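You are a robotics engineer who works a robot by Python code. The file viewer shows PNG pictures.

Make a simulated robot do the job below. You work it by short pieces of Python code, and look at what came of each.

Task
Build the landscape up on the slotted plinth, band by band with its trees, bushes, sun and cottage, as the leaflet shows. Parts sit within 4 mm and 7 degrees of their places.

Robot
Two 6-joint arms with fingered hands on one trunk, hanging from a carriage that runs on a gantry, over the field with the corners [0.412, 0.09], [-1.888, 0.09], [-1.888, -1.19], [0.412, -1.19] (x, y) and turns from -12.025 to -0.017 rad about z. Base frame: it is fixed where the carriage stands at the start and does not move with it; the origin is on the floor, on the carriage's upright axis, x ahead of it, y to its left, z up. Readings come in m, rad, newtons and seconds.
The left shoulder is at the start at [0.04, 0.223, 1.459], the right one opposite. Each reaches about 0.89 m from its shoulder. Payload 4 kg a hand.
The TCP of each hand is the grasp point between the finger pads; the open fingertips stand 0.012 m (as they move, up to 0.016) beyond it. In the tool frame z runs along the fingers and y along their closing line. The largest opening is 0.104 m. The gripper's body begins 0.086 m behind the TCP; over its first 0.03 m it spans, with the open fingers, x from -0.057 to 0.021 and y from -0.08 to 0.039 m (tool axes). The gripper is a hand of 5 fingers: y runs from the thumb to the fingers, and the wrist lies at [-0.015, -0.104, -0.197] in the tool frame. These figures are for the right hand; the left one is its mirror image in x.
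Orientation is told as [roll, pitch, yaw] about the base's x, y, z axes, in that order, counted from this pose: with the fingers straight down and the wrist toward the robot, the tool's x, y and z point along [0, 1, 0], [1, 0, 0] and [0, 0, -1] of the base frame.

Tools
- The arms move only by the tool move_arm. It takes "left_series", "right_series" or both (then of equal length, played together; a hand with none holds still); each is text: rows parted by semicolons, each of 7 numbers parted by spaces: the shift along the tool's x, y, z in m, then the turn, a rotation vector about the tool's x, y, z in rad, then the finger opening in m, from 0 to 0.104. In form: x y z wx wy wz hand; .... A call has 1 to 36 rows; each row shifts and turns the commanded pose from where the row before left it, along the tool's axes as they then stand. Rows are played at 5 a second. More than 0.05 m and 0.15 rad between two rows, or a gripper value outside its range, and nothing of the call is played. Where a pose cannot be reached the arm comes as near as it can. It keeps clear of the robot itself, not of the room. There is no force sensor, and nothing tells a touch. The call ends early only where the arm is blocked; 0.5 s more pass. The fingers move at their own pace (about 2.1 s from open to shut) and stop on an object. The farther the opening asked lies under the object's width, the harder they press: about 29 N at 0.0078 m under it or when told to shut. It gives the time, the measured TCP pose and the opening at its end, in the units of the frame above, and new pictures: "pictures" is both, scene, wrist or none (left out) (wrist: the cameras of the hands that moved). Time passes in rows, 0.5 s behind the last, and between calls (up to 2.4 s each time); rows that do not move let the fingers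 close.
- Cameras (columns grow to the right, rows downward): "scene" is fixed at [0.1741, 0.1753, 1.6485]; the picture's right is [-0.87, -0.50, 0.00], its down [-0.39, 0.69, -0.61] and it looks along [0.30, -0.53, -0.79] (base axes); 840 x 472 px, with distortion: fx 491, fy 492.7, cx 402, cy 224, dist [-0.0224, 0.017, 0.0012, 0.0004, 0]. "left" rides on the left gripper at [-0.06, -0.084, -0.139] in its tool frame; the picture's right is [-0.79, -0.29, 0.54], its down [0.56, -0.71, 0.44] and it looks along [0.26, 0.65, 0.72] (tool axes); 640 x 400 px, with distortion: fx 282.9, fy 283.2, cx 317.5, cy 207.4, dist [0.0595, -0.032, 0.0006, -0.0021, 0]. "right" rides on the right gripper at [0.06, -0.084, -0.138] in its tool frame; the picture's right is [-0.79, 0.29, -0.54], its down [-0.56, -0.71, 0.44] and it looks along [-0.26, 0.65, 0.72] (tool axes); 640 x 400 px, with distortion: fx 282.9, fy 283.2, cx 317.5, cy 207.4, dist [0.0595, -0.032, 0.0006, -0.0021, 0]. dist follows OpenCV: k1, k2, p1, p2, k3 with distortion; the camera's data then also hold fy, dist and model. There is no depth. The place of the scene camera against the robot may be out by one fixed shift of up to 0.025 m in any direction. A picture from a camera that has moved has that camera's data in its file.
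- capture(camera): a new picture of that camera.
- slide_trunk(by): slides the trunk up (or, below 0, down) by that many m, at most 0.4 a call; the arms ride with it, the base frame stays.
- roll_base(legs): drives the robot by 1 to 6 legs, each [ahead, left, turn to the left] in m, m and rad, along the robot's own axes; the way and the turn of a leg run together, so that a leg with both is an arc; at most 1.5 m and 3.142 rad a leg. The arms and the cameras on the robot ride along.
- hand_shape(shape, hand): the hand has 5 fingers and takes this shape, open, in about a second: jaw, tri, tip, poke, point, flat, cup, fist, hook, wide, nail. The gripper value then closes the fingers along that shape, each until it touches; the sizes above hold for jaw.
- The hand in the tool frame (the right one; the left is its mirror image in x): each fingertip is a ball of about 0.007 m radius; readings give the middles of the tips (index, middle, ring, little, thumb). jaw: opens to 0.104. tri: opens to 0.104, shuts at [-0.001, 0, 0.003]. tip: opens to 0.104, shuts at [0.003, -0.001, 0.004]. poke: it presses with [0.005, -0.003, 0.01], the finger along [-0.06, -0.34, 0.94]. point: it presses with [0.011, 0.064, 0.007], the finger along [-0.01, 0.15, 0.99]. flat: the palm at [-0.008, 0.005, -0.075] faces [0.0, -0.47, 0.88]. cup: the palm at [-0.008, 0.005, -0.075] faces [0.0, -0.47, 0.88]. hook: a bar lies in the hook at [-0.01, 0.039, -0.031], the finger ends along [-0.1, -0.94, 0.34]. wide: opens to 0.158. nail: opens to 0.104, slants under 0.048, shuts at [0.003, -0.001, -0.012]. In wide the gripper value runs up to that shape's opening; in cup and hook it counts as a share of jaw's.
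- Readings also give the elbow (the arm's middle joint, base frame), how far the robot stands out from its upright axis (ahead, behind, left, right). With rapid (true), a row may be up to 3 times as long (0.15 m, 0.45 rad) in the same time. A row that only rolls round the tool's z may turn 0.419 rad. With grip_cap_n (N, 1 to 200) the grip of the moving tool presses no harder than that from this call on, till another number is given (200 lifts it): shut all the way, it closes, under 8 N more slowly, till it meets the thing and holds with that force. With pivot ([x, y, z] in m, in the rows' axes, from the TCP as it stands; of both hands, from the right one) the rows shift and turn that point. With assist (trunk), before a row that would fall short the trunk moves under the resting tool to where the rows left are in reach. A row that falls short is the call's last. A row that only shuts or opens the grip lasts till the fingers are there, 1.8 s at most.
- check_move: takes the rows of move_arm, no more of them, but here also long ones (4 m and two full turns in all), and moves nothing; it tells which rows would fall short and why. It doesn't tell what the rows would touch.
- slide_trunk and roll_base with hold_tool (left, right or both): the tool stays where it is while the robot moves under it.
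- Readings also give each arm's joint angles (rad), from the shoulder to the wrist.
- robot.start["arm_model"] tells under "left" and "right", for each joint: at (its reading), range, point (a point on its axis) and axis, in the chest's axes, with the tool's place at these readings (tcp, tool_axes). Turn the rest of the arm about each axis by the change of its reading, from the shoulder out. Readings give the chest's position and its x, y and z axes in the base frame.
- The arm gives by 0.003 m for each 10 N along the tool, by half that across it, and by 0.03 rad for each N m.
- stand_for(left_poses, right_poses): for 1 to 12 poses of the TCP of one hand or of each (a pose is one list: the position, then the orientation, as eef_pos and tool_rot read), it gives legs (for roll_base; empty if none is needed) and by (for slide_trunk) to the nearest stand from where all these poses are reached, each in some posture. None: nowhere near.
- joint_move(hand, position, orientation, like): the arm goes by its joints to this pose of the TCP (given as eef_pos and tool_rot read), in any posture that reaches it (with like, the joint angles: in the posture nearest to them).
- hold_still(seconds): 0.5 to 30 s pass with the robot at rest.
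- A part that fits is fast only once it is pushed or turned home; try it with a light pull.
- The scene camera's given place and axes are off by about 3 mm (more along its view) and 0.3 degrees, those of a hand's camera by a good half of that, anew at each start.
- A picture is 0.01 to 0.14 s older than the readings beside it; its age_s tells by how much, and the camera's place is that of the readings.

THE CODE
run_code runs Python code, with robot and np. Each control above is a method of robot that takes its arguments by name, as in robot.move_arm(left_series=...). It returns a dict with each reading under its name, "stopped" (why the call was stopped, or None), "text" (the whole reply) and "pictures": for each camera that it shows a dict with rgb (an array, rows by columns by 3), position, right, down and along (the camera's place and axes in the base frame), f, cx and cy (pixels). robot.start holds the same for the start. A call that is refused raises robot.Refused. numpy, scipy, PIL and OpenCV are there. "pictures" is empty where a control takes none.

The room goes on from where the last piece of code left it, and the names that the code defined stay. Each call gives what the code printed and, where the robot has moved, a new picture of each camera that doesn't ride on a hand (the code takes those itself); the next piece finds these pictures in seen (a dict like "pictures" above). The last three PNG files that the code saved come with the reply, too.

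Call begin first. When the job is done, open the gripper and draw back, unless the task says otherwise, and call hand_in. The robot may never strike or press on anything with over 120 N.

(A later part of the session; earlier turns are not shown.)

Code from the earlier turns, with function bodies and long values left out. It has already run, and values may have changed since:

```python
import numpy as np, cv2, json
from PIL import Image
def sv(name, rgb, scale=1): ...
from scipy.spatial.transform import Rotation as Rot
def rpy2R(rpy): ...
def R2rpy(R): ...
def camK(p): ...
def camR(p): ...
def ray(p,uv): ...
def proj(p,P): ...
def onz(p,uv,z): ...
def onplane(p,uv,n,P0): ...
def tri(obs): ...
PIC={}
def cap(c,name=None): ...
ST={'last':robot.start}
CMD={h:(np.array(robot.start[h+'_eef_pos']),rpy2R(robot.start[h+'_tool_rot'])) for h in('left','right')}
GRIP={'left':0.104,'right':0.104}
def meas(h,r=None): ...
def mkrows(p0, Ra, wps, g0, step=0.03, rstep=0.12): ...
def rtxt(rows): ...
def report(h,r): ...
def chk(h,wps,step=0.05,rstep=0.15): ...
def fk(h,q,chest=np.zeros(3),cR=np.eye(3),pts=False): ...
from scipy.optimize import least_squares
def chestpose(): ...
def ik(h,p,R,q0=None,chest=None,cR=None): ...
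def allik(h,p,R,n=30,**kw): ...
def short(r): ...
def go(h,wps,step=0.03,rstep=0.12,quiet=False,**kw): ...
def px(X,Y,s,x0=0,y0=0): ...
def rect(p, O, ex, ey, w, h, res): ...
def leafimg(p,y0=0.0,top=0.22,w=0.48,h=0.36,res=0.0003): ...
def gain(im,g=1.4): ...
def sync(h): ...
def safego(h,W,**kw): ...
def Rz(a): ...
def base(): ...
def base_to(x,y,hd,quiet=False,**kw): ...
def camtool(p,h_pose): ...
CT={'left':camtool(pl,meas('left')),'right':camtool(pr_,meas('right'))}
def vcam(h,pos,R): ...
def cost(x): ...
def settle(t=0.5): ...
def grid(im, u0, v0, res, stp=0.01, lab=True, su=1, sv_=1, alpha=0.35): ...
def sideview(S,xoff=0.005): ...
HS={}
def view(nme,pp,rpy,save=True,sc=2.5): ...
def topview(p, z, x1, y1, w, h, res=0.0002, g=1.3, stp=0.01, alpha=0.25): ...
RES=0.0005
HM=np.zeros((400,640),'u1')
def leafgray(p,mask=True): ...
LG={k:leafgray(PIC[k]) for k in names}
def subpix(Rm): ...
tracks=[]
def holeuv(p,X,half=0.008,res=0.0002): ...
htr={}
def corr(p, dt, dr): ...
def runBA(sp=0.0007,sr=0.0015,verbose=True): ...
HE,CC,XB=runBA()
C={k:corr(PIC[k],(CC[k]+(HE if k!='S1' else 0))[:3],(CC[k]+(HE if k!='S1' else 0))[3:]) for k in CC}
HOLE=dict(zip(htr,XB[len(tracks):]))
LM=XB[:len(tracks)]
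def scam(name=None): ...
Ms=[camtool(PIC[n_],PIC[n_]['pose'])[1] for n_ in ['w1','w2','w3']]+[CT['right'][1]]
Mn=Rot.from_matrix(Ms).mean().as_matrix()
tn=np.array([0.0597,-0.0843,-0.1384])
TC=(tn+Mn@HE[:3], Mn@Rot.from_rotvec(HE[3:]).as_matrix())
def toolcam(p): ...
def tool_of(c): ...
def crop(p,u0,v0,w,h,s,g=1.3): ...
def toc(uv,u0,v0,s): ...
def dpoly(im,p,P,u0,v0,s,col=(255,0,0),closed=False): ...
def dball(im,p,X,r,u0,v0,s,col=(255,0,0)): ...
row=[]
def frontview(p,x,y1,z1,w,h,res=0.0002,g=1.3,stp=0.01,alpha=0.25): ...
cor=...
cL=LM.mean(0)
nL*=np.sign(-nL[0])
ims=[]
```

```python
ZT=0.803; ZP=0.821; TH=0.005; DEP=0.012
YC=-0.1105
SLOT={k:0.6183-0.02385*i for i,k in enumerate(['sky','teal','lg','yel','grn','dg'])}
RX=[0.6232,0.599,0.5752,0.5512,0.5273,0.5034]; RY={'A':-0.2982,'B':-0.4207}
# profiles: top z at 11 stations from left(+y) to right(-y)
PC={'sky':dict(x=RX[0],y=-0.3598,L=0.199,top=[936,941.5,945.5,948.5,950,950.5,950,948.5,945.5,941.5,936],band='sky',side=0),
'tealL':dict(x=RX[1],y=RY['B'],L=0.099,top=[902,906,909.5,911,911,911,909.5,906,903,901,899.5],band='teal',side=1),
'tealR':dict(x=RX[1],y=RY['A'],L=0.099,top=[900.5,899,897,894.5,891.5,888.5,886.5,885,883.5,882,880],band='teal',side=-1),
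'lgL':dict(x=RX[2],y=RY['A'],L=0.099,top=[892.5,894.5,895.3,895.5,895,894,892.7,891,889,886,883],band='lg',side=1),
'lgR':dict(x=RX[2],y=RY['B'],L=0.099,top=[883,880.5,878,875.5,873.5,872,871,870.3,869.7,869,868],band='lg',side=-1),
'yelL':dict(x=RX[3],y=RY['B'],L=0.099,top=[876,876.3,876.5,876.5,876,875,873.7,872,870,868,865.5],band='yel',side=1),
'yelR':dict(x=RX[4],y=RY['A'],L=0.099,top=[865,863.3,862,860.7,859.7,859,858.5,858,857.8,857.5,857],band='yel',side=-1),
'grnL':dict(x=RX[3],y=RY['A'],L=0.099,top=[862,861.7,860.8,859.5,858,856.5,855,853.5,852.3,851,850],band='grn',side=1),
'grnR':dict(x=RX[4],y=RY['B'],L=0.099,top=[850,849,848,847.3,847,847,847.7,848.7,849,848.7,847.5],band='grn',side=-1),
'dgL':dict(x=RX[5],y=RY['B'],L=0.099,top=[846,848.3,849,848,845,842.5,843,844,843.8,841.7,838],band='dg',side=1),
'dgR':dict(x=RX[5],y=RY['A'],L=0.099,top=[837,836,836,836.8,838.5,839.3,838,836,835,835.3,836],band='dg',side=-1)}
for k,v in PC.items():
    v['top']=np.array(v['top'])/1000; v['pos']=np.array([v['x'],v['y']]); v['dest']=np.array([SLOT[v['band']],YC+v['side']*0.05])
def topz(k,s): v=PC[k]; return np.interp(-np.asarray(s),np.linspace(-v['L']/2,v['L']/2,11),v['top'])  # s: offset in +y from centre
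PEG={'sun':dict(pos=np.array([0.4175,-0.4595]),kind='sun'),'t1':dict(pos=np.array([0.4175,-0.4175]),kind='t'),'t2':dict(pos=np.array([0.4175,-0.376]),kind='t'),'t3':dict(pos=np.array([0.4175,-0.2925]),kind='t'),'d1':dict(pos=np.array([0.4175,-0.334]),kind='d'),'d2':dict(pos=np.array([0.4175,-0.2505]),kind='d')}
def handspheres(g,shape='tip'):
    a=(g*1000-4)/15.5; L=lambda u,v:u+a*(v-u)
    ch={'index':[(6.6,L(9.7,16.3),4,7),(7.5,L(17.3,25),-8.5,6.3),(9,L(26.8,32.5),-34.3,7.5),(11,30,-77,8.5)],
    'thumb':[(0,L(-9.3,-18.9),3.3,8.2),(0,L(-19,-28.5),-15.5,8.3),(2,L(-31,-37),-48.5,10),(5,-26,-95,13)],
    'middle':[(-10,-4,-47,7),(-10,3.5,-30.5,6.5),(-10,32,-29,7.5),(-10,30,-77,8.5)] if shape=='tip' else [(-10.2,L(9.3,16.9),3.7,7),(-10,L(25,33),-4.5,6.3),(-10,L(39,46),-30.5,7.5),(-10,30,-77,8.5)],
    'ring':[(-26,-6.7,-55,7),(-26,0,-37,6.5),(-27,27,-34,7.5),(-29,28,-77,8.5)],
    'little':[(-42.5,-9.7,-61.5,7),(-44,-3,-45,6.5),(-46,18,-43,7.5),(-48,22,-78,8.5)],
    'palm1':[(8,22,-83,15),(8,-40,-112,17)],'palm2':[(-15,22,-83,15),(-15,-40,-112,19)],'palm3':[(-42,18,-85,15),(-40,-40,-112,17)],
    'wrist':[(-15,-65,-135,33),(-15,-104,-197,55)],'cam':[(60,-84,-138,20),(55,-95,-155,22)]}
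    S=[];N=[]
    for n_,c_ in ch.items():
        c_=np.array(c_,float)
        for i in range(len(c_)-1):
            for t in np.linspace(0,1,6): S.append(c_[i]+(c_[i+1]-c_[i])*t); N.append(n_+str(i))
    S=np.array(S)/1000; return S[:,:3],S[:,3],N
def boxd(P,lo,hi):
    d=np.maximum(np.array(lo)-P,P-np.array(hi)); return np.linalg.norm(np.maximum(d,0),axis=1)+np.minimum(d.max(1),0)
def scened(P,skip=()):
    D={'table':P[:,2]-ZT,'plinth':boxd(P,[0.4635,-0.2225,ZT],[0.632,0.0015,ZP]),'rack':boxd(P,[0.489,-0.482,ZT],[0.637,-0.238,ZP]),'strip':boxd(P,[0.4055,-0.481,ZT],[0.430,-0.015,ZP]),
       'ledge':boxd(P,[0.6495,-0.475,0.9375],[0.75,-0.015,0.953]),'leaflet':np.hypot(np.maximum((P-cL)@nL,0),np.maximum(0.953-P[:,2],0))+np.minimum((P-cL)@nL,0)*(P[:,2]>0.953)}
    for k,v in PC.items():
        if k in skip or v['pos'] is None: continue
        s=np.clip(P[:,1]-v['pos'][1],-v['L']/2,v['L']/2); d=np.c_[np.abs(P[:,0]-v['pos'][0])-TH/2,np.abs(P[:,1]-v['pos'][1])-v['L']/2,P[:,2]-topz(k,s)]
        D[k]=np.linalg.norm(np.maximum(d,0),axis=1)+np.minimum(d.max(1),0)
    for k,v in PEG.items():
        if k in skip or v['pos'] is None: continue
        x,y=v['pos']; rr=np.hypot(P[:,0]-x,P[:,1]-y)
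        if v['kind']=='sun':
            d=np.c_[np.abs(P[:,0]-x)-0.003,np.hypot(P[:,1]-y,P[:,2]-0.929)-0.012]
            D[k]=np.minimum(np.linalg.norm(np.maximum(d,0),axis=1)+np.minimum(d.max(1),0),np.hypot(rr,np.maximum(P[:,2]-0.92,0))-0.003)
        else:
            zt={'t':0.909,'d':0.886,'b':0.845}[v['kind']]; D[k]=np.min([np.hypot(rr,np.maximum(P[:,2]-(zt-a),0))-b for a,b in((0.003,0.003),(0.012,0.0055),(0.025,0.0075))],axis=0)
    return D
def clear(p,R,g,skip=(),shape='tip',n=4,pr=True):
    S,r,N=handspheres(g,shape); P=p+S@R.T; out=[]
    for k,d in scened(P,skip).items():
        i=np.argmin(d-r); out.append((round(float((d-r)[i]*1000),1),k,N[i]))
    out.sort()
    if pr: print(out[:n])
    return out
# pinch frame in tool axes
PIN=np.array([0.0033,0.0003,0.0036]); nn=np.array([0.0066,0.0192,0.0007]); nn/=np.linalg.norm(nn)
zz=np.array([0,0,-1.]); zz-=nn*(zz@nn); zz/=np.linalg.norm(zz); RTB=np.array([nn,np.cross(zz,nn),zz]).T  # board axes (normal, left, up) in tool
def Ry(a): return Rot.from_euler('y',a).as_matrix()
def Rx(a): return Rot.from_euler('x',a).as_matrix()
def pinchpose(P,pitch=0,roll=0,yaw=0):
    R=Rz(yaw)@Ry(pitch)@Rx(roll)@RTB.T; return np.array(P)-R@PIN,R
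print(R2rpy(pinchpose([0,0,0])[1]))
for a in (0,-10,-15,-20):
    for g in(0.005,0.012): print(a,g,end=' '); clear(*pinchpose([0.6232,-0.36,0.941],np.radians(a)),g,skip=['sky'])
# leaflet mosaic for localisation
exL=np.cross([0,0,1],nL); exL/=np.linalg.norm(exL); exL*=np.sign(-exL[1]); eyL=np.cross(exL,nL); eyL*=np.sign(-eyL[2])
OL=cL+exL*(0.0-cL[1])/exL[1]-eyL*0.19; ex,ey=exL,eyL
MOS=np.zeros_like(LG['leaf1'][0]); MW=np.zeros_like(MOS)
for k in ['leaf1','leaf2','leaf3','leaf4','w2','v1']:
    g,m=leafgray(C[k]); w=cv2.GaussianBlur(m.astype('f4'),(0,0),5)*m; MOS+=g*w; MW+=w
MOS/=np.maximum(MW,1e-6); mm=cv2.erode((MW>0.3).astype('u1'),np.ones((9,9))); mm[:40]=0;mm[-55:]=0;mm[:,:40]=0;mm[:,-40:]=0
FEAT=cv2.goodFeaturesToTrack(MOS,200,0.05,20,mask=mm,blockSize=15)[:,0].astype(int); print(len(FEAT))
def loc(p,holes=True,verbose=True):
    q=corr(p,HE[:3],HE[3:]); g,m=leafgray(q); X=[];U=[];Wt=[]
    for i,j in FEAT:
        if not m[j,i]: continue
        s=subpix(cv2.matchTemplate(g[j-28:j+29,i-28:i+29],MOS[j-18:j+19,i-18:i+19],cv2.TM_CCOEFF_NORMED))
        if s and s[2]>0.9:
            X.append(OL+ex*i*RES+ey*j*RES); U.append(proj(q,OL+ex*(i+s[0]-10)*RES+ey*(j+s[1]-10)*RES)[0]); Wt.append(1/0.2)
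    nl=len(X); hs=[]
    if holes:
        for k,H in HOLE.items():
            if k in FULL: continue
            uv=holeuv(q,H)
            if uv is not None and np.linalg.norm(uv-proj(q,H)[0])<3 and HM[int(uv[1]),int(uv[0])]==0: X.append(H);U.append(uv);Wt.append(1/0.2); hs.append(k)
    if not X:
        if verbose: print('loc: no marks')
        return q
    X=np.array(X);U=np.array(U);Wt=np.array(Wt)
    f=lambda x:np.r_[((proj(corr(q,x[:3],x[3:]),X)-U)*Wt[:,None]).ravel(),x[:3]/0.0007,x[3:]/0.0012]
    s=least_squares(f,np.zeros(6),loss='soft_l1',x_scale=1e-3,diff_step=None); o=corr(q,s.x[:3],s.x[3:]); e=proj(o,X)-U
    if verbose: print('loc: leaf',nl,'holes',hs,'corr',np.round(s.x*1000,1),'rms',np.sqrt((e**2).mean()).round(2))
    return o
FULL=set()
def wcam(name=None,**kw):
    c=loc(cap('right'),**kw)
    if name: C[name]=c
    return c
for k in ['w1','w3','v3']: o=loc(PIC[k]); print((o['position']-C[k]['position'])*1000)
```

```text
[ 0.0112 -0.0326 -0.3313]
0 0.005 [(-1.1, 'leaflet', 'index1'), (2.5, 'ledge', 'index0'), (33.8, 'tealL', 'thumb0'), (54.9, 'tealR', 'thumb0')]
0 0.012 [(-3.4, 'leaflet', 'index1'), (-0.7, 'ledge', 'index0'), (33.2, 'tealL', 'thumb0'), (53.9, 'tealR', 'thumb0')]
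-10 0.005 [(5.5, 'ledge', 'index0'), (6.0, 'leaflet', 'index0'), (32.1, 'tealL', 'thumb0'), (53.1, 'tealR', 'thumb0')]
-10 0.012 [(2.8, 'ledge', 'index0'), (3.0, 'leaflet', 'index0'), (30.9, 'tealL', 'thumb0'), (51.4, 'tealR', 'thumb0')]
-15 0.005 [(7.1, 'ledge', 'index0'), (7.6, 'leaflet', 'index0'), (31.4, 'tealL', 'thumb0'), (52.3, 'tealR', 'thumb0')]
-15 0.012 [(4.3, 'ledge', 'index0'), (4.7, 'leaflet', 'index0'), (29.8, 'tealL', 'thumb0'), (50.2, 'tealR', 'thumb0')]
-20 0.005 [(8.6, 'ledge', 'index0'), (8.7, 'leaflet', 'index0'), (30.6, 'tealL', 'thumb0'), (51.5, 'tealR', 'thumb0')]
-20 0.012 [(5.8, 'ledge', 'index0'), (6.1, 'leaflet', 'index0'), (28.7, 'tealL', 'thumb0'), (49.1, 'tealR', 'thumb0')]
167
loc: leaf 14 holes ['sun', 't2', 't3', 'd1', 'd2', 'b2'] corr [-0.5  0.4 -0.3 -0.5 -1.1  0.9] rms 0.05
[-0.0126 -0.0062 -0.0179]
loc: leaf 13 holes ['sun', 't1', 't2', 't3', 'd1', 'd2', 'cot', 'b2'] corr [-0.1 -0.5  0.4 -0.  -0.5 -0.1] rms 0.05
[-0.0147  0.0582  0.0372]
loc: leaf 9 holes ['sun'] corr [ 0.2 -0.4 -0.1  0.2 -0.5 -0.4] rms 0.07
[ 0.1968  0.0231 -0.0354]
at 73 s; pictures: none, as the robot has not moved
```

```python
safego('right',[([0.48,-0.26,1.0],rpy2R([0,0,0]))])
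base_to(0,0.07,0.35); settle(1.0); sync('right')
def wview(nme,pp,rpy):
    safego('right',[(pp,rpy2R(rpy))]); settle(0.6); return wcam(nme)
c=wview('p1',[0.585,-0.15,0.92],[0,0.1,0]); sv('p1.png',topview(c,ZP,0.645,0.01,0.24,0.19,res=0.00015))
c=wview('p2',[0.49,-0.10,0.89],[0,0.15,0.2]); sv('p2.png',topview(c,0.81,0.53,0.08,0.27,0.18,res=0.00017))
sv('p2raw.png',gain(c['rgb']),2.5)
for P_,a in [([0.594,-0.06,0.9],-0.25),([0.57,-0.06,0.89],-0.25),([0.499,-0.05,0.84],-0.25),([0.499,-0.05,0.95],0)]:
    chk('right',[pinchpose(P_,a)])
```

```text
right t=74.3 pos [ 0.4789 -0.2593  1.0007] rpy [-0.003 -0.003 -0.002] open 0.0195 err [-1.1  0.7  0.7] [-0.003 -0.003 -0.002] stopped None
base [-0.0005  0.0743  0.3499] right [0.4846, -0.0571, 1.0009] [-0.001, -0.001, 0.053]
right t=79.0 pos [ 0.5826 -0.1508  0.9202] rpy [-0.001  0.101 -0.002] open 0.0195 err [-2.4 -0.8  0.2] [-0.001  0.001 -0.002] stopped None
loc: leaf 0 holes ['t1', 't2', 'd1', 'd2'] corr [-0.3  1.  -0.4 -0.  -0.7 -1.1] rms 0.12
right t=80.8 pos [ 0.4913 -0.1009  0.8899] rpy [0.001 0.15  0.2  ] open 0.0195 err [ 1.3 -0.9 -0.1] [ 0.001  0.    -0.   ] stopped None
loc: leaf 0 holes ['t1', 't2', 'b1', 'cot', 'b2'] corr [-0.2 -0.4 -0.6  0.3 -0.2 -0.7] rms 0.16
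every row is in reach
right fingertips at the last pose, as now bent (base frame): [[0.609, -0.062, 0.904], [0.572, -0.072, 0.946], [0.562, -0.086, 0.951], [0.552, -0.1, 0.956], [0.576, -0.058, 0.895]]
every row is in reach
right fingertips at the last pose, as now bent (base frame): [[0.585, -0.062, 0.894], [0.548, -0.072, 0.936], [0.538, -0.086, 0.941], [0.528, -0.1, 0.946], [0.552, -0.058, 0.885]]
every row is in reach
right fingertips at the last pose, as now bent (base frame): [[0.514, -0.052, 0.844], [0.477, -0.062, 0.886], [0.467, -0.076, 0.891], [0.457, -0.09, 0.896], [0.481, -0.048, 0.835]]
every row is in reach
right fingertips at the last pose, as now bent (base frame): [[0.515, -0.052, 0.95], [0.489, -0.061, 1.0], [0.481, -0.076, 1.008], [0.472, -0.09, 1.015], [0.481, -0.047, 0.95]]
at 81 s; pictures: scene, p1.png, p2.png, p2raw.png
```

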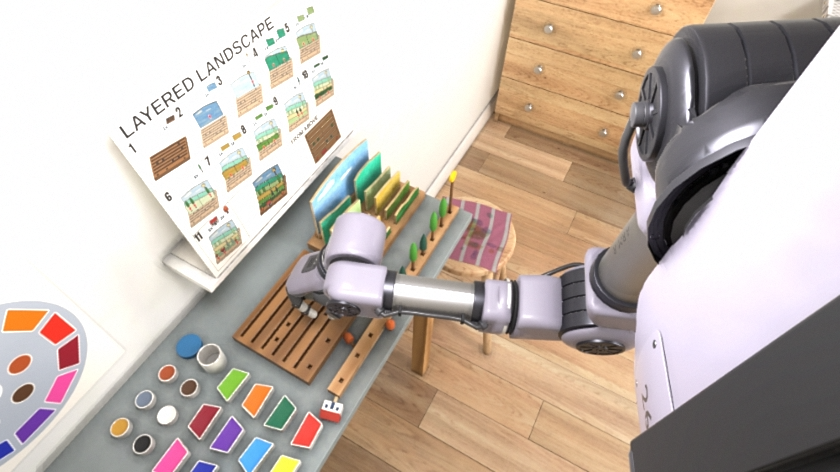

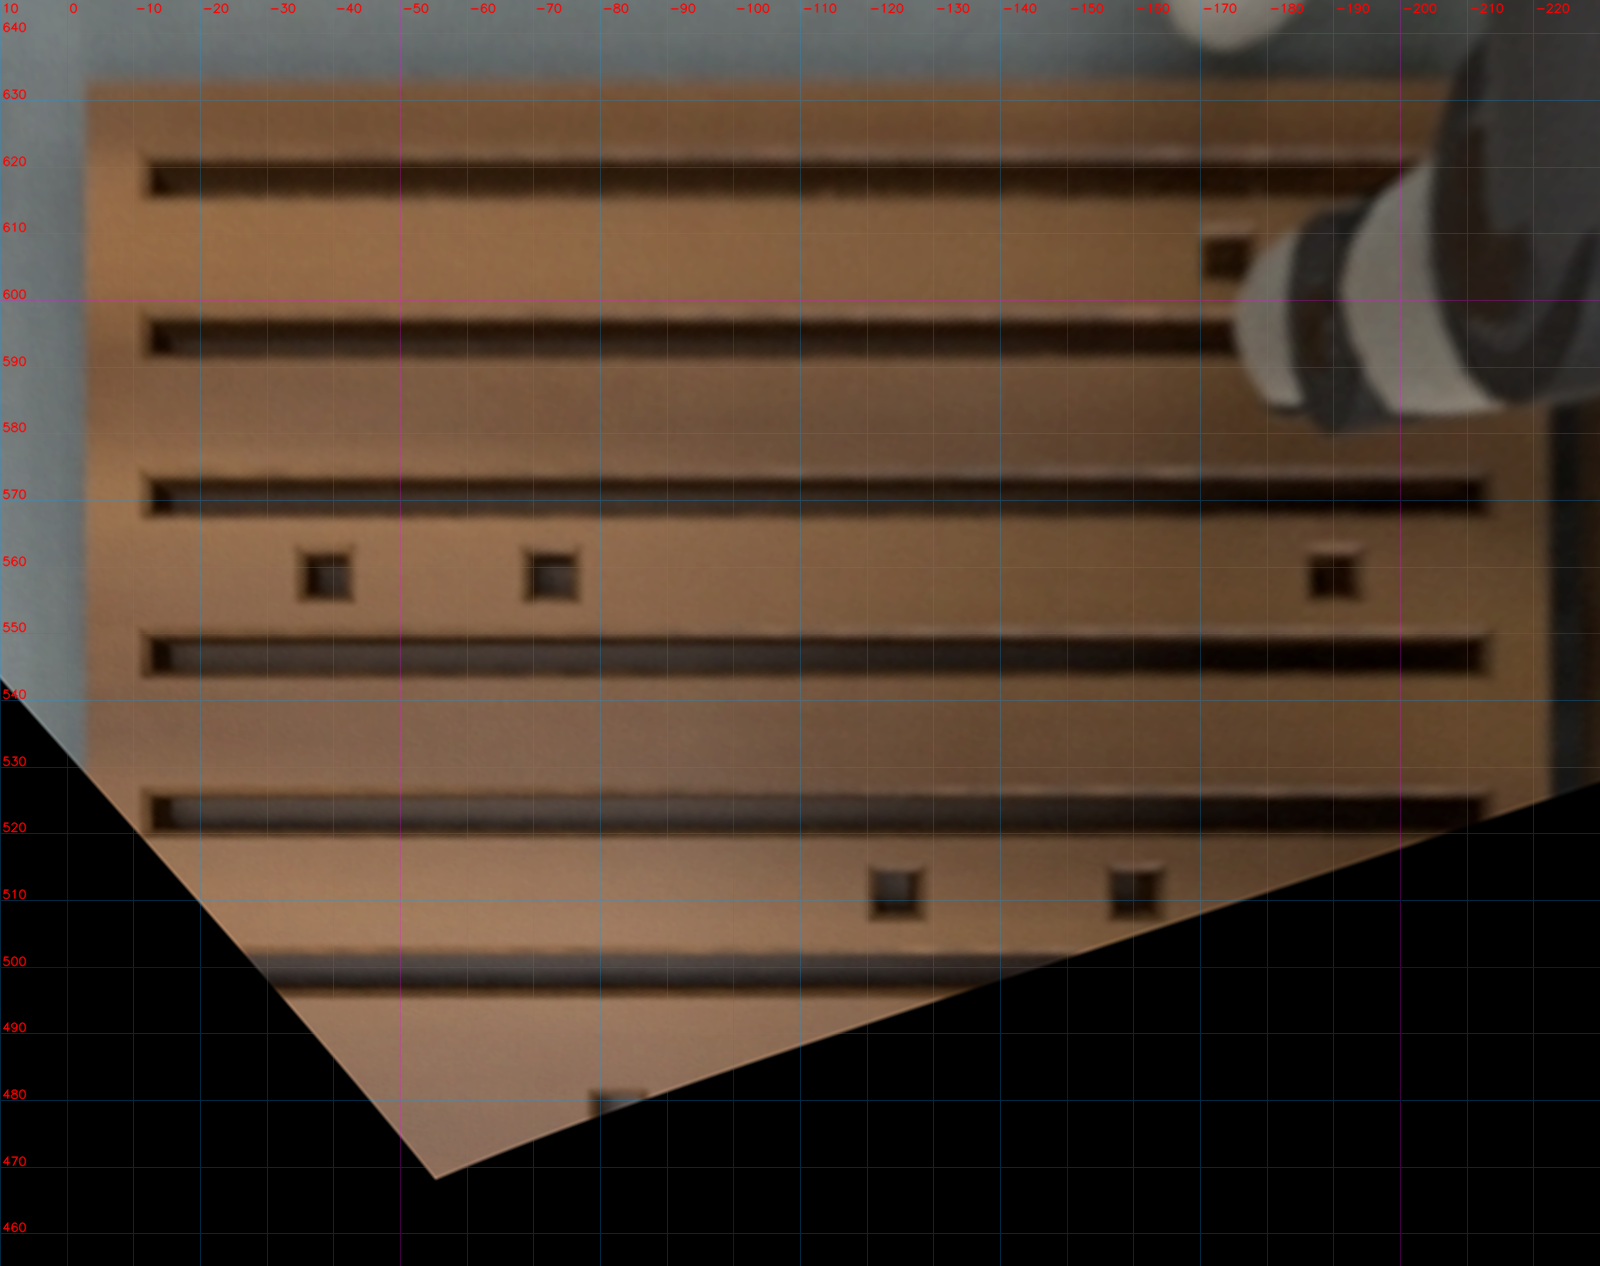

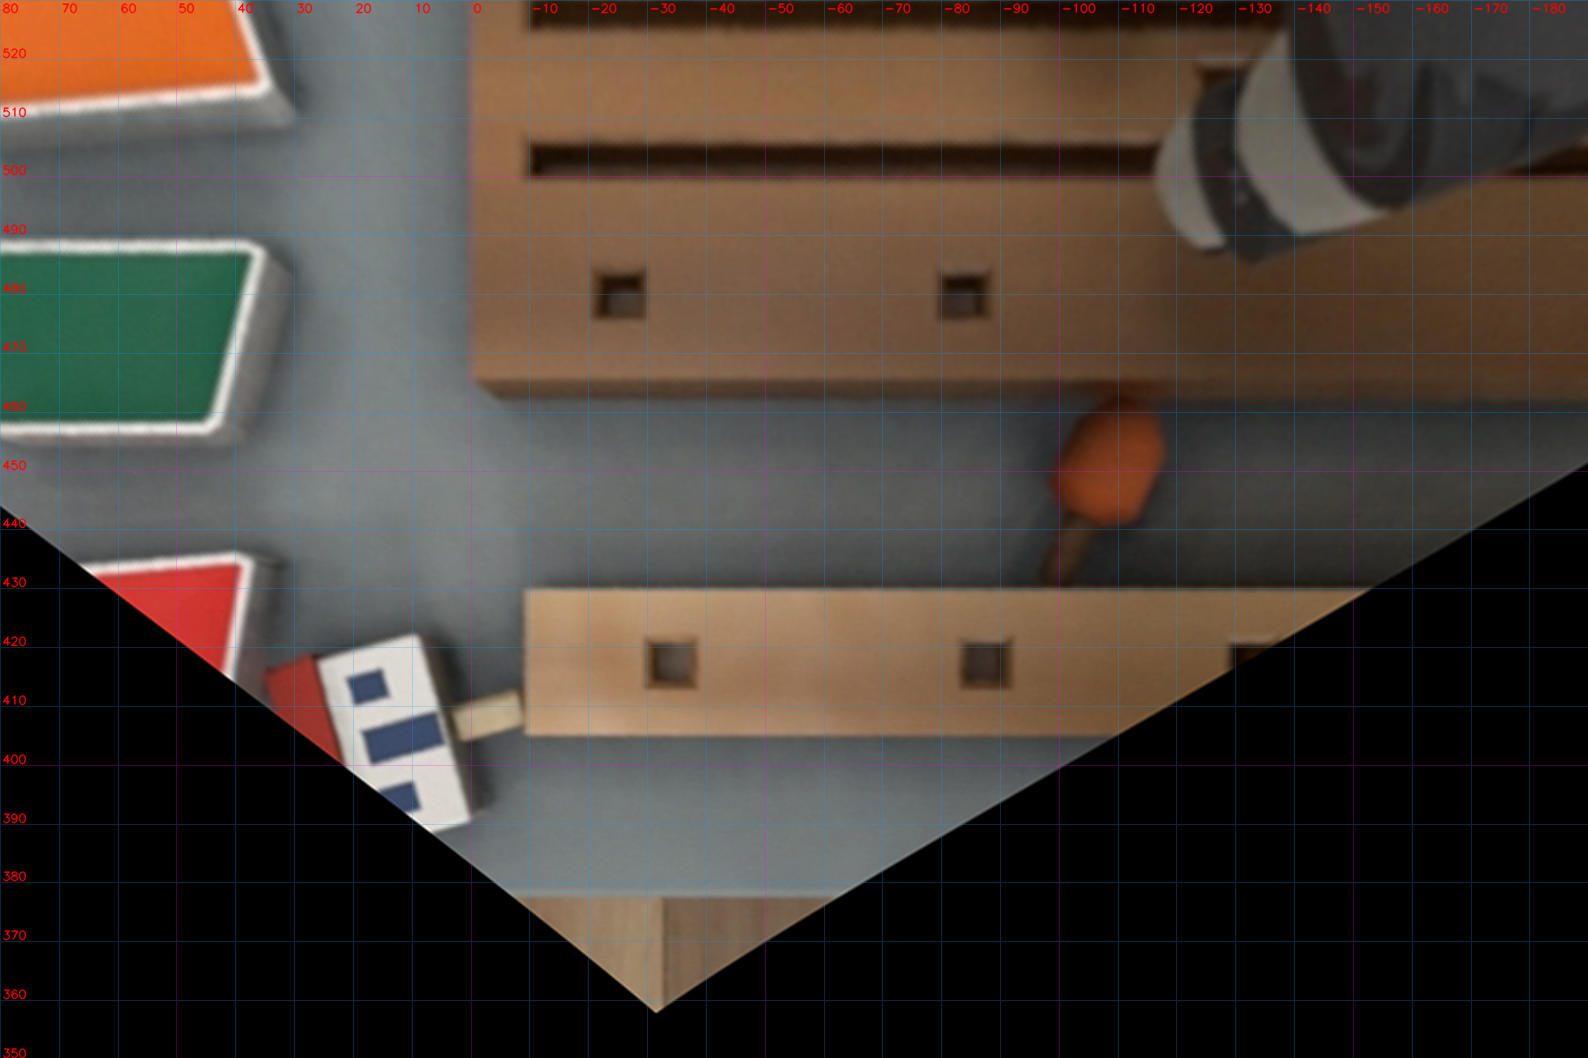

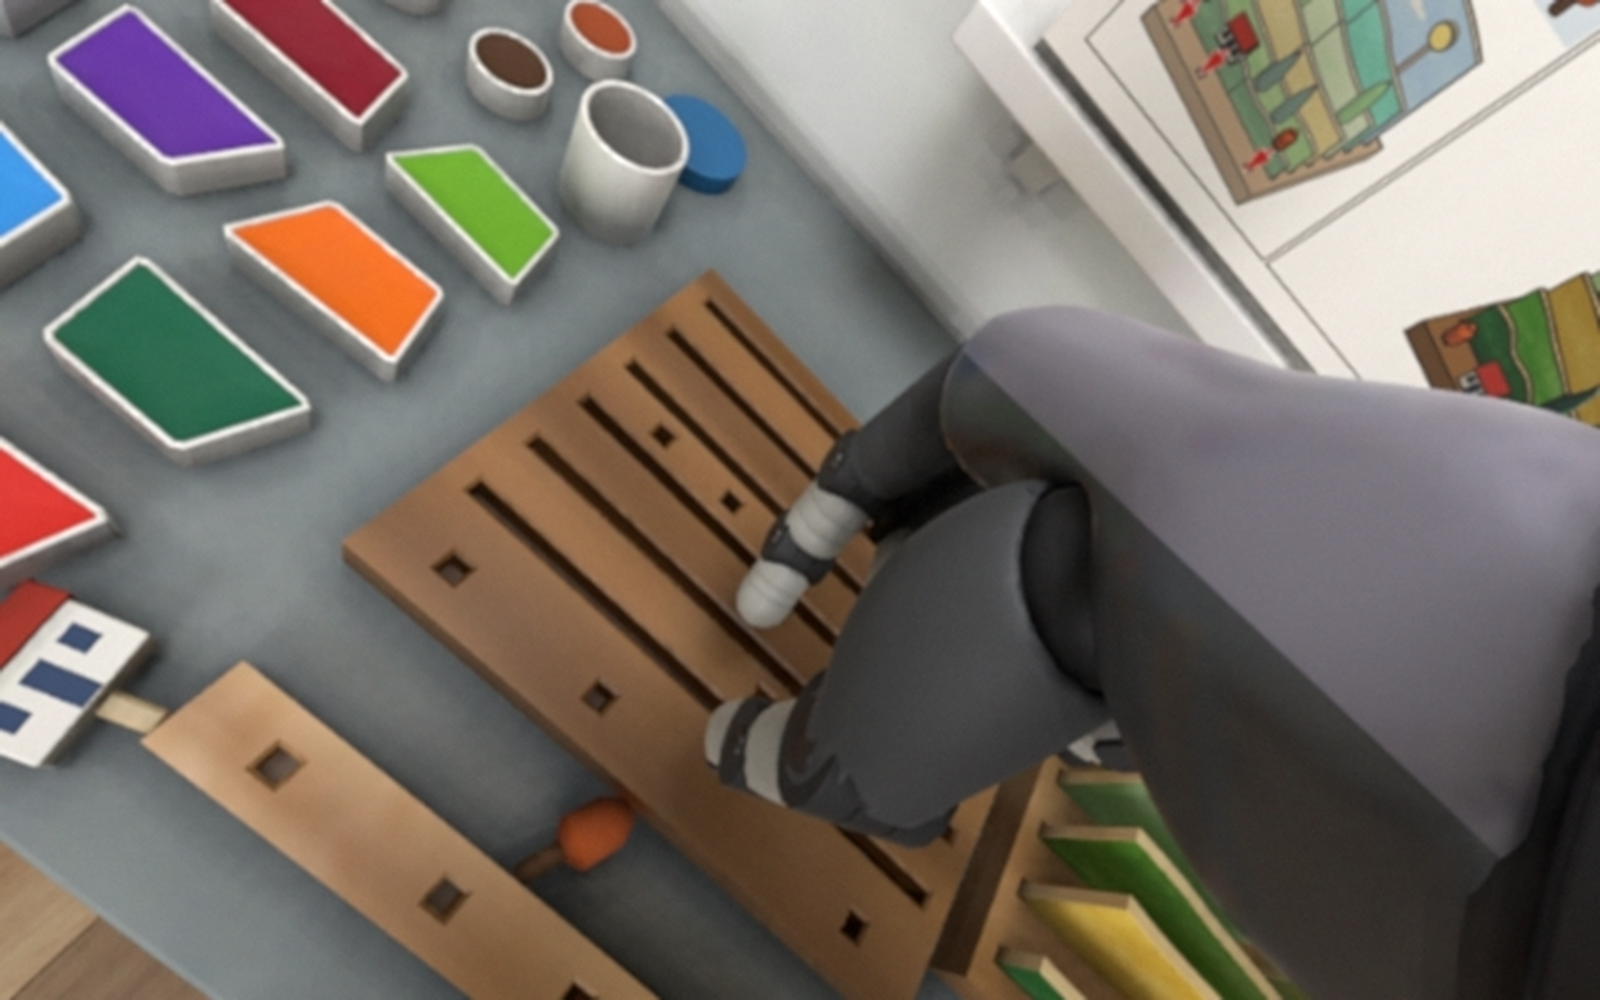

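```python
YC=-0.1125
for k,v in PC.items(): v['dest']=np.array([SLOT[v['band']],YC+v['side']*0.05])
for P_,a in [([0.623,-0.36,0.941],-0.2),([0.599,-0.42,0.90],0),([0.599,-0.42,0.97],0),([0.503,-0.42,0.84],0),([0.503,-0.42,0.93],0),([0.4175,-0.4595,0.93],0),([0.4175,-0.4175,0.89],0)]:
    p,R=pinchpose(P_,a); q,e=ik('right',p,R); print(P_,np.round(q,2),round(e,4))
safego('right',[pinchpose([0.56,-0.15,0.98],-0.1)]); settle(0.6)
c=wcam(); p0,R0_=tool_of(c); print('vis',p0,'cmd',CMD['right'][0])
for d in ([0.001,0,0],[0.001,0,0],[-0.001,0,0],[-0.001,0,0],[0,0.001,0],[0,0.001,0],[0,-0.001,0],[0,-0.001,0],[0,0,-0.005],[0,0,0.005]):
    r=go('right',[(CMD['right'][0]+d,None)],quiet=True); c=wcam(verbose=False); p1,R1=tool_of(c)
    print(d,'vis-cmd',np.round((p1-CMD['right'][0])*1000,2),np.round(Rot.from_matrix(R1@CMD['right'][1].T).as_rotvec()*1000,1),'read-vis',np.round((meas('right')[0]-p1)*1000,2))
```

```text
[0.623, -0.36, 0.941] [-0.2   0.71  0.    1.37  0.   -0.53  1.09] 0.0
[0.599, -0.42, 0.9] [-0.12  0.76  0.    1.19  0.39 -0.58  0.7 ] 0.0
[0.599, -0.42, 0.97] [-0.3   0.96  0.    1.45  0.44 -0.68  0.92] 0.0
[0.503, -0.42, 0.84] [-0.37  0.7   0.    1.22  0.14 -0.38  0.98] 0.0
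[0.503, -0.42, 0.93] [-0.69  1.01  0.    1.55  0.08 -0.48  1.43] 0.0
[0.4175, -0.4595, 0.93] [-1.15  1.27  0.    1.42 -0.89 -0.32  2.77] 0.0055
[0.4175, -0.4175, 0.89] [-0.86  0.92  0.    1.51 -0.37 -0.37  1.83] 0.0
right t=83.0 pos [ 0.5569 -0.1529  0.9838] rpy [ 0.046 -0.123 -0.332] open 0.0195 err [-1.3  0.1  0.4] [0.003 0.003 0.002] stopped None
loc: leaf 26 holes ['sun', 't1', 't2'] corr [ 0.7 -0.3 -0.2  0.2 -0.4 -0.2] rms 0.13
vis [ 0.5568 -0.1537  0.9841] cmd [ 0.5582 -0.153   0.9834]
[0.001, 0, 0] vis-cmd [-1.09 -1.16 -0.3 ] [1.2 1.6 3.2] read-vis [ 0.72  0.08 -0.28]
[0.001, 0, 0] vis-cmd [-0.88 -0.48  0.67] [1.2 1.5 3.1] read-vis [ 1.5   0.4  -0.26]
[-0.001, 0, 0] vis-cmd [-0.96 -0.86 -0.24] [1.2 2.8 2.1] read-vis [ 0.99 -0.21  0.15]
[-0.001, 0, 0] vis-cmd [-0.3  -0.06 -0.29] [0.8 2.5 2. ] read-vis [0.02 0.28 0.11]
[0, 0.001, 0] vis-cmd [-0.74 -0.25 -0.36] [1.  1.6 2.5] read-vis [0.87 0.17 0.18]
[0, 0.001, 0] vis-cmd [-0.43  0.18 -0.34] [1.2 1.6 3. ] read-vis [ 0.76 -0.36  0.45]
[0, -0.001, 0] vis-cmd [-0.91 -0.55 -0.45] [1.2 1.6 3. ] read-vis [0.83 0.37 0.26]
[0, -0.001, 0] vis-cmd [-0.42 -0.34 -0.38] [1.  2.  2.4] read-vis [-0.85  0.07  0.59]
[0, 0, -0.005] vis-cmd [-0.48 -0.25 -0.85] [0.9 2.2 2.2] read-vis [-0.6   0.18 -0.73]
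[0, 0, 0.005] vis-cmd [-0.5  -0.5  -0.16] [ 1.1  1.  -4.4] read-vis [ 0.02 -0.87 -0.32]
at 89 s; pictures: scene
```

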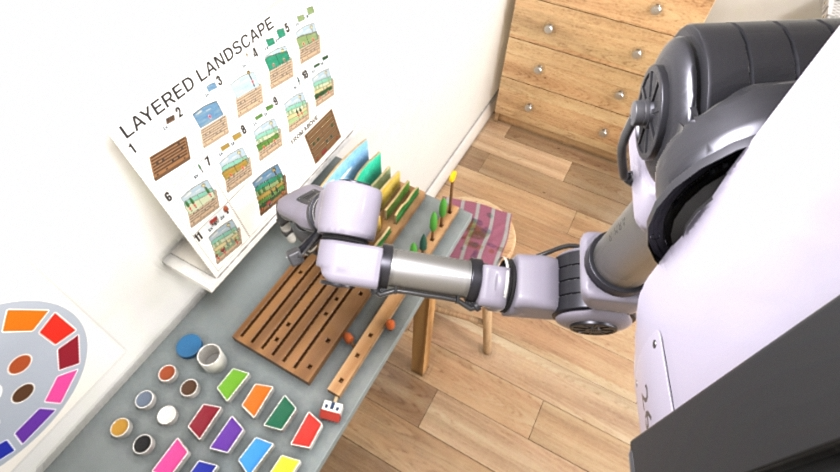

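```python
def vis(name=None,verbose=False,**kw):
    c=wcam(name,verbose=verbose,**kw); return c,tool_of(c)
def servo(p,R,tol=0.0005,rtol=0.006,n=3,name=None,verbose=True,**kw):
    for i in range(n):
        go('right',[(p,R)],quiet=True,**kw); c,(p1,R1)=vis(name); e=p1-p; er=Rot.from_matrix(R1@R.T).as_rotvec()
        if np.linalg.norm(e)<tol*1.5 and np.linalg.norm(er)<rtol: break
        if i<n-1: CMD['right']=(p1,R1)
    if verbose: print('servo it',i,'err mm',np.round(e*1000,2),'mrad',np.round(er*1000,1))
    return c
def pathclear(W,skip=(),shape='tip',g=None):
    p,R=CMD['right']; g=GRIP['right'] if g is None else g; worst=(1e9,)
    for w in W:
        p1=np.array(w[0]) if w[0] is not None else p; R1=w[1] if w[1] is not None else R; g1=w[2] if len(w)>2 and w[2] is not None else g
        rv=Rot.from_matrix(R.T@R1).as_rotvec(); n=max(2,int(np.linalg.norm(p1-p)/0.004),int(np.linalg.norm(rv)/0.05))
        for t in np.linspace(0,1,n+1)[1:]:
            o=clear(p+(p1-p)*t,R@Rot.from_rotvec(rv*t).as_matrix(),max(0.005,g,g1),skip,shape,pr=False)[0]; worst=min(worst,o)
        p,R,g=p1,R1,g1
    return worst
def mv(W,skip=(),minc=2.0,shape='tip',**kw):
    w=pathclear(W,skip,shape); print('path clearance',w)
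    if w[0]<minc: raise RuntimeError('too close')
    return safego('right',W,**kw)
def outline(k,dx=-TH/2):
    v=PC[k]; s=np.linspace(v['L']/2,-v['L']/2,11)
    return np.array([[dx,a,b-(ZP-DEP)] for a,b in zip(s,v['top'])]+[[dx,-v['L']/2,0],[dx,v['L']/2,0]])  # board frame: origin bottom centre
def dens(P,closed=True,n=6):
    P=np.array(P); Q=np.vstack([P,P[:1]]) if closed else P
    return np.vstack([np.linspace(Q[i],Q[i+1],n,endpoint=False) for i in range(len(Q)-1)]+[Q[-1:]])
def overlay(c,boards=(),slots=(),box=(0,0,440,400),s=3.5,extra=(),g=1.3):
    u0,v0,w,h=box; im=crop(c,u0,v0,w,h,s,g)
    for k,o,Rb in boards: dpoly(im,c,dens(o+outline(k)@Rb.T),u0,v0,s,(255,0,0))
    for x in slots: dpoly(im,c,dens([[x-0.0029,YC+0.1,ZP],[x+0.0029,YC+0.1,ZP],[x+0.0029,YC-0.1,ZP],[x-0.0029,YC-0.1,ZP]],n=20),u0,v0,s,(0,255,255))
    for P in extra: dpoly(im,c,P,u0,v0,s,(255,255,0))
    return im
def rackpose(k): return (k,np.array([*PC[k]['pos'],ZP-DEP]),np.eye(3))
a=np.radians(-12)
mv([pinchpose([0.60,-0.36,0.99],a)+(0.012,),pinchpose([0.621,-0.3598,0.972],a)])
c=servo(*pinchpose([0.6225,-0.3598,0.968],a),name='sky0')
sv('o.png',overlay(c,[rackpose('sky'),rackpose('tealR'),rackpose('tealL')],box=(100,130,360,270),s=4.5))
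print(ST['last']['right_opening'],ST['last']['right_fingertips'])
```

```text
path clearance (12.3, 'leaflet', 'index0')
right t=91.1 pos [ 0.6169 -0.3654  0.975 ] rpy [ 0.083 -0.228 -0.343] open 0.0094 err [-1.9 -2.6 -0.2] [ 0.003  0.002 -0.002] stopped None
servo it 1 err mm [-0.04 -0.61  0.08] mrad [ 1.  -0.4  3.6]
0.0094 [[0.0058, 0.0127, 0.0041], [-0.0099, -0.0038, -0.0466], [-0.0261, -0.0065, -0.0552], [-0.0425, -0.0097, -0.0615], [0.0001, -0.0139, 0.0029]]
at 92 s; pictures: scene, o.png
```

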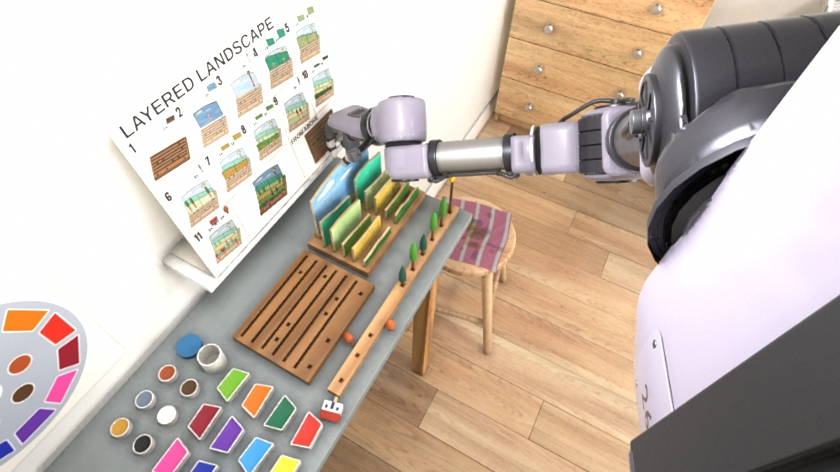

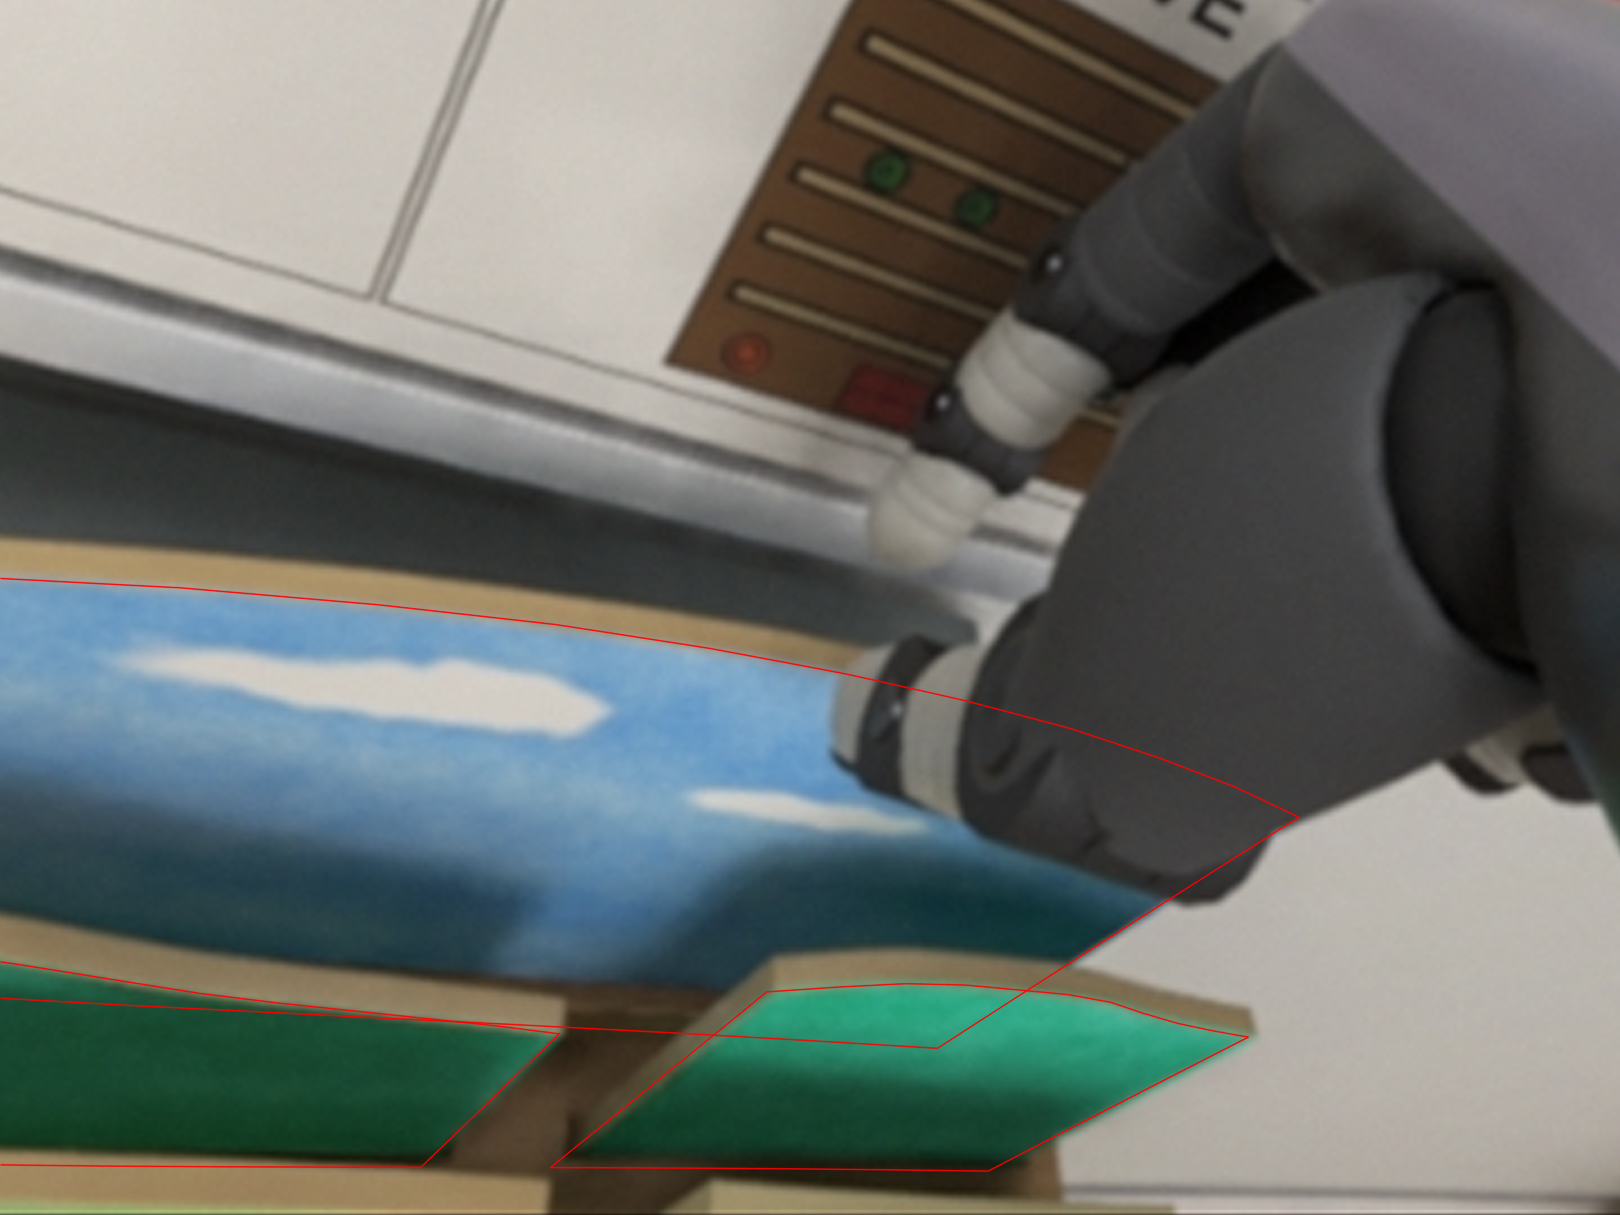

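```python
mv([pinchpose([0.6228,-0.3598,0.9415],a)],skip=['sky'],step=0.005)
c=servo(*pinchpose([0.6228,-0.3598,0.9415],a),name='sky1',n=2)
im1=overlay(c,[rackpose('sky')],box=(0,150,440,250),s=3.2)
r=go('right',[(None,None,0.0,6)],grip_cap_n=15); print(r['right_fingertips']); settle(0.5); print(ST['last']['right_opening'],ST['last']['right_fingertips'])
c,(p1,R1)=vis('sky2'); print(p1+R1@PIN)
sv('o.png',np.vstack([im1,overlay(c,[rackpose('sky')],box=(0,150,440,250),s=3.2)]))
```

```text
path clearance (3.9, 'ledge', 'index0')
right t=93.7 pos [ 0.6212 -0.3639  0.9449] rpy [ 0.081 -0.231 -0.337] open 0.0094 err [ 0.6 -1.1  0.2] [ 0.    -0.001  0.004] stopped None
servo it 0 err mm [-0.39 -0.43  0.08] mrad [2.5 0.  3.5]
right t=95.6 pos [ 0.6212 -0.3639  0.9449] rpy [ 0.081 -0.231 -0.339] open 0.0002 err [ 0.6 -1.1  0.2] [ 0.    -0.001  0.002] stopped None
[[0.0064, 0.0066, 0.0039], [-0.0107, -0.0042, -0.0547], [-0.0259, -0.0074, -0.0626], [-0.0414, -0.0092, -0.0678], [-0.0013, -0.0068, 0.0035]]
0.0002 [[0.0064, 0.0066, 0.0039], [-0.0103, -0.0022, -0.0588], [-0.0275, -0.0044, -0.0655], [-0.0431, -0.0074, -0.0701], [-0.0013, -0.0068, 0.0035]]
[ 0.6223 -0.3603  0.9414]
at 96 s; pictures: scene, o.png
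```

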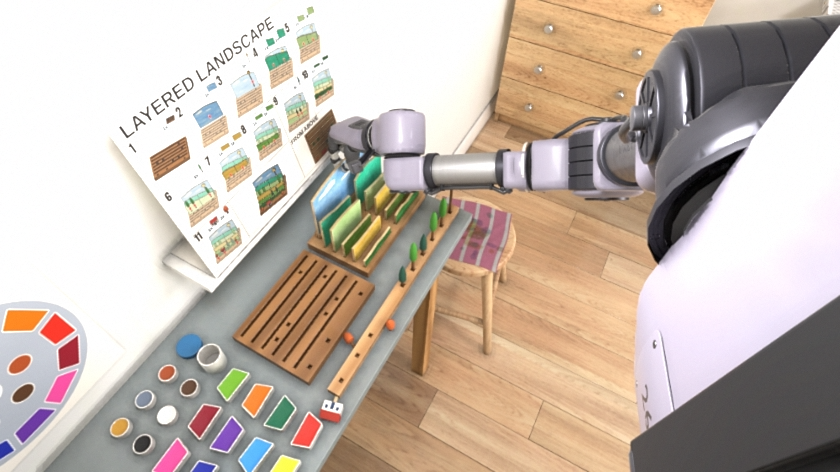

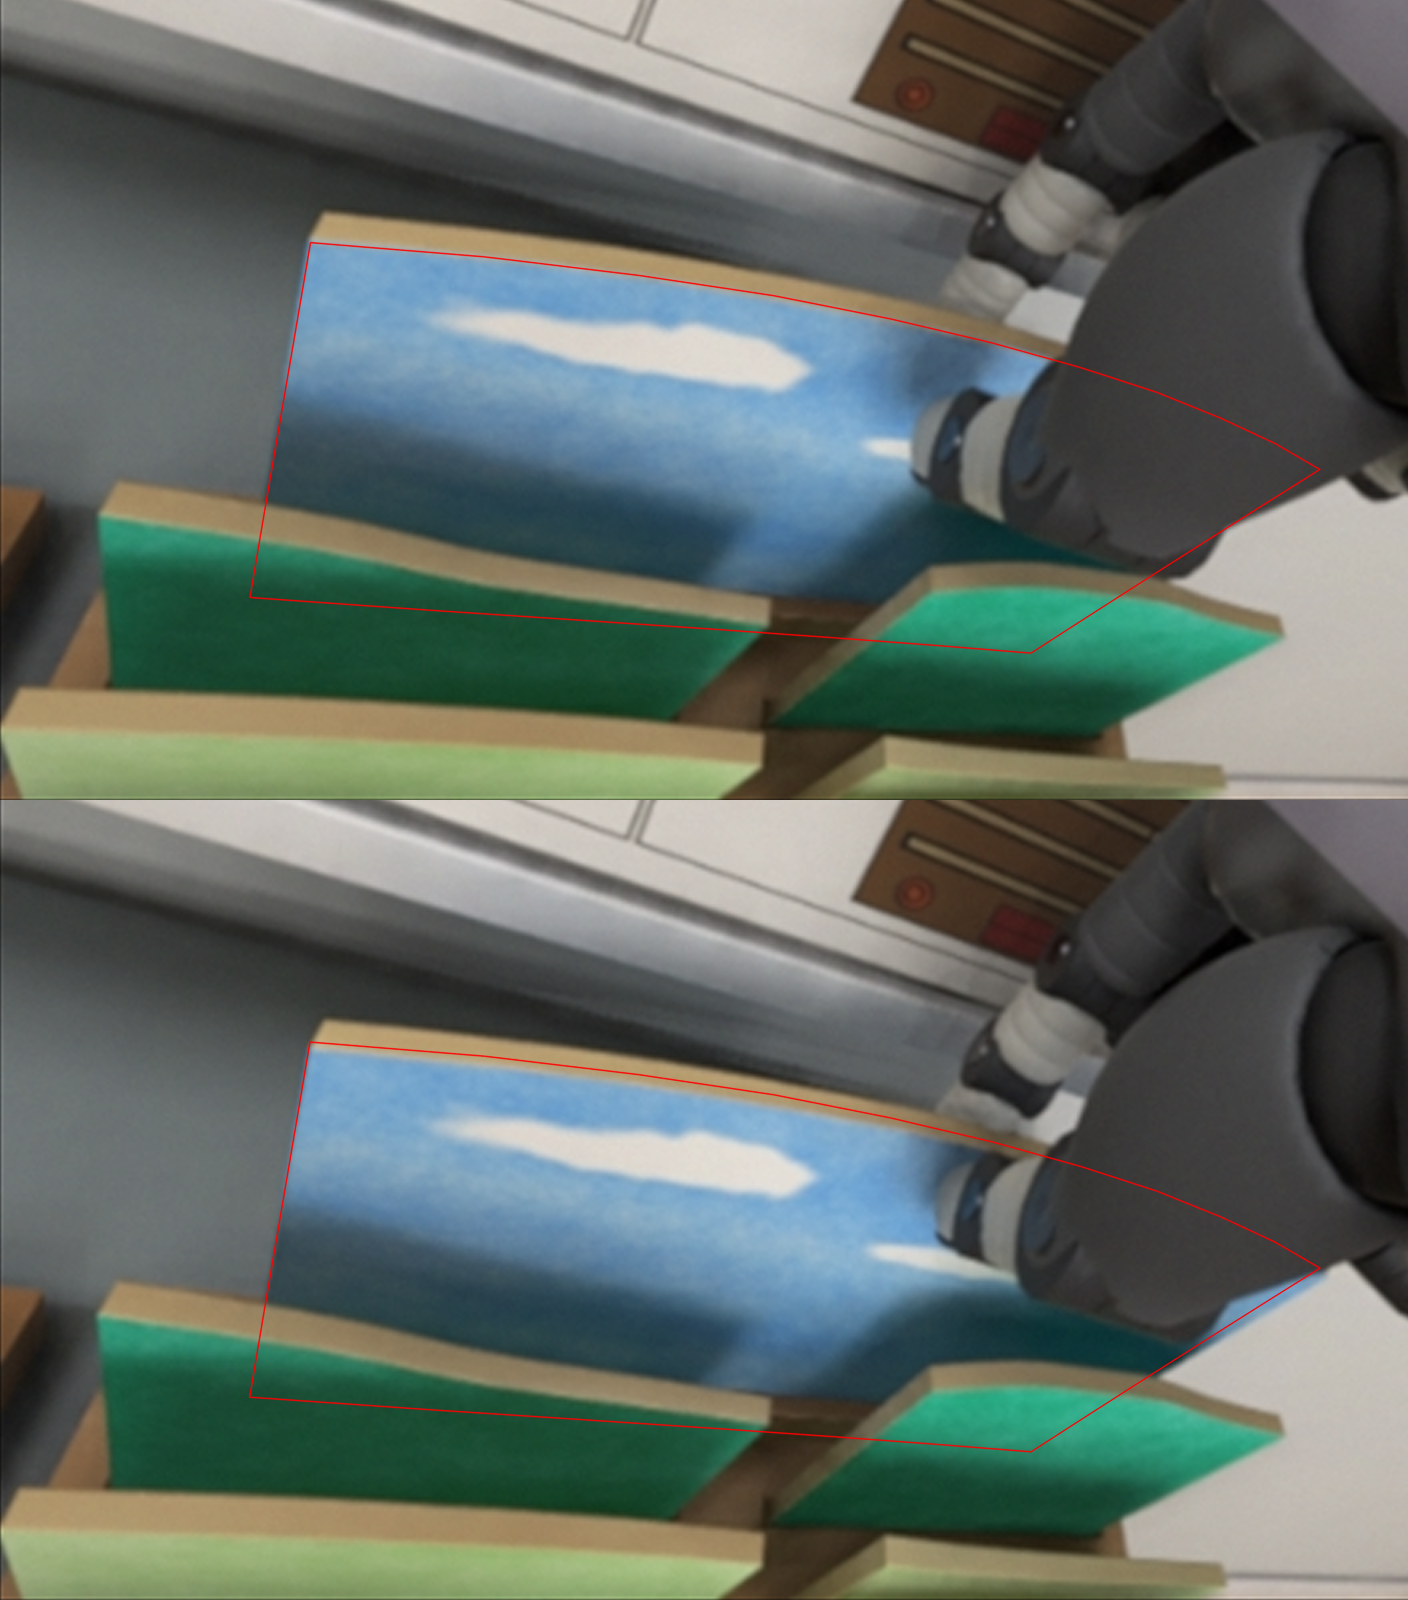

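```python
P0=CMD['right'][0]+CMD['right'][1]@PIN; print(P0)
mv([pinchpose(P0+[-0.003,0,0.001],np.radians(-6),0,np.radians(-5))+(None,6),pinchpose(P0+[-0.004,0,0.007],np.radians(-6),0,np.radians(-5))+(None,4)],skip=['sky'],minc=1)
c,(p1,R1)=vis('sky3'); print(p1+R1@PIN,ST['last']['right_fingertips'])
sv('o.png',overlay(c,[rackpose('sky')],box=(0,150,440,250),s=3.5))
```

```text
[ 0.6228 -0.3598  0.9415]
path clearance (7.4, 'ledge', 'index0')
right t=98.5 pos [ 0.6187 -0.3627  0.9483] rpy [ 0.038 -0.13  -0.417] open 0.0002 err [ 2.  -0.  -3.6] [-0.006  0.004  0.003] stopped None
code11:19: RuntimeWarning: overflow encountered in cast
  return cv2.remap(p['rgb'],mu.reshape(U.shape).astype('f4'),mv.reshape(U.shape).astype('f4'),cv2.INTER_CUBIC)
[ 0.6196 -0.3594  0.9457] [[0.0059, 0.0071, 0.0059], [-0.0098, -0.0021, -0.0588], [-0.0265, -0.004, -0.0654], [-0.0428, -0.0068, -0.0713], [-0.0005, -0.0055, 0.0021]]
at 99 s; pictures: scene, o.png
```

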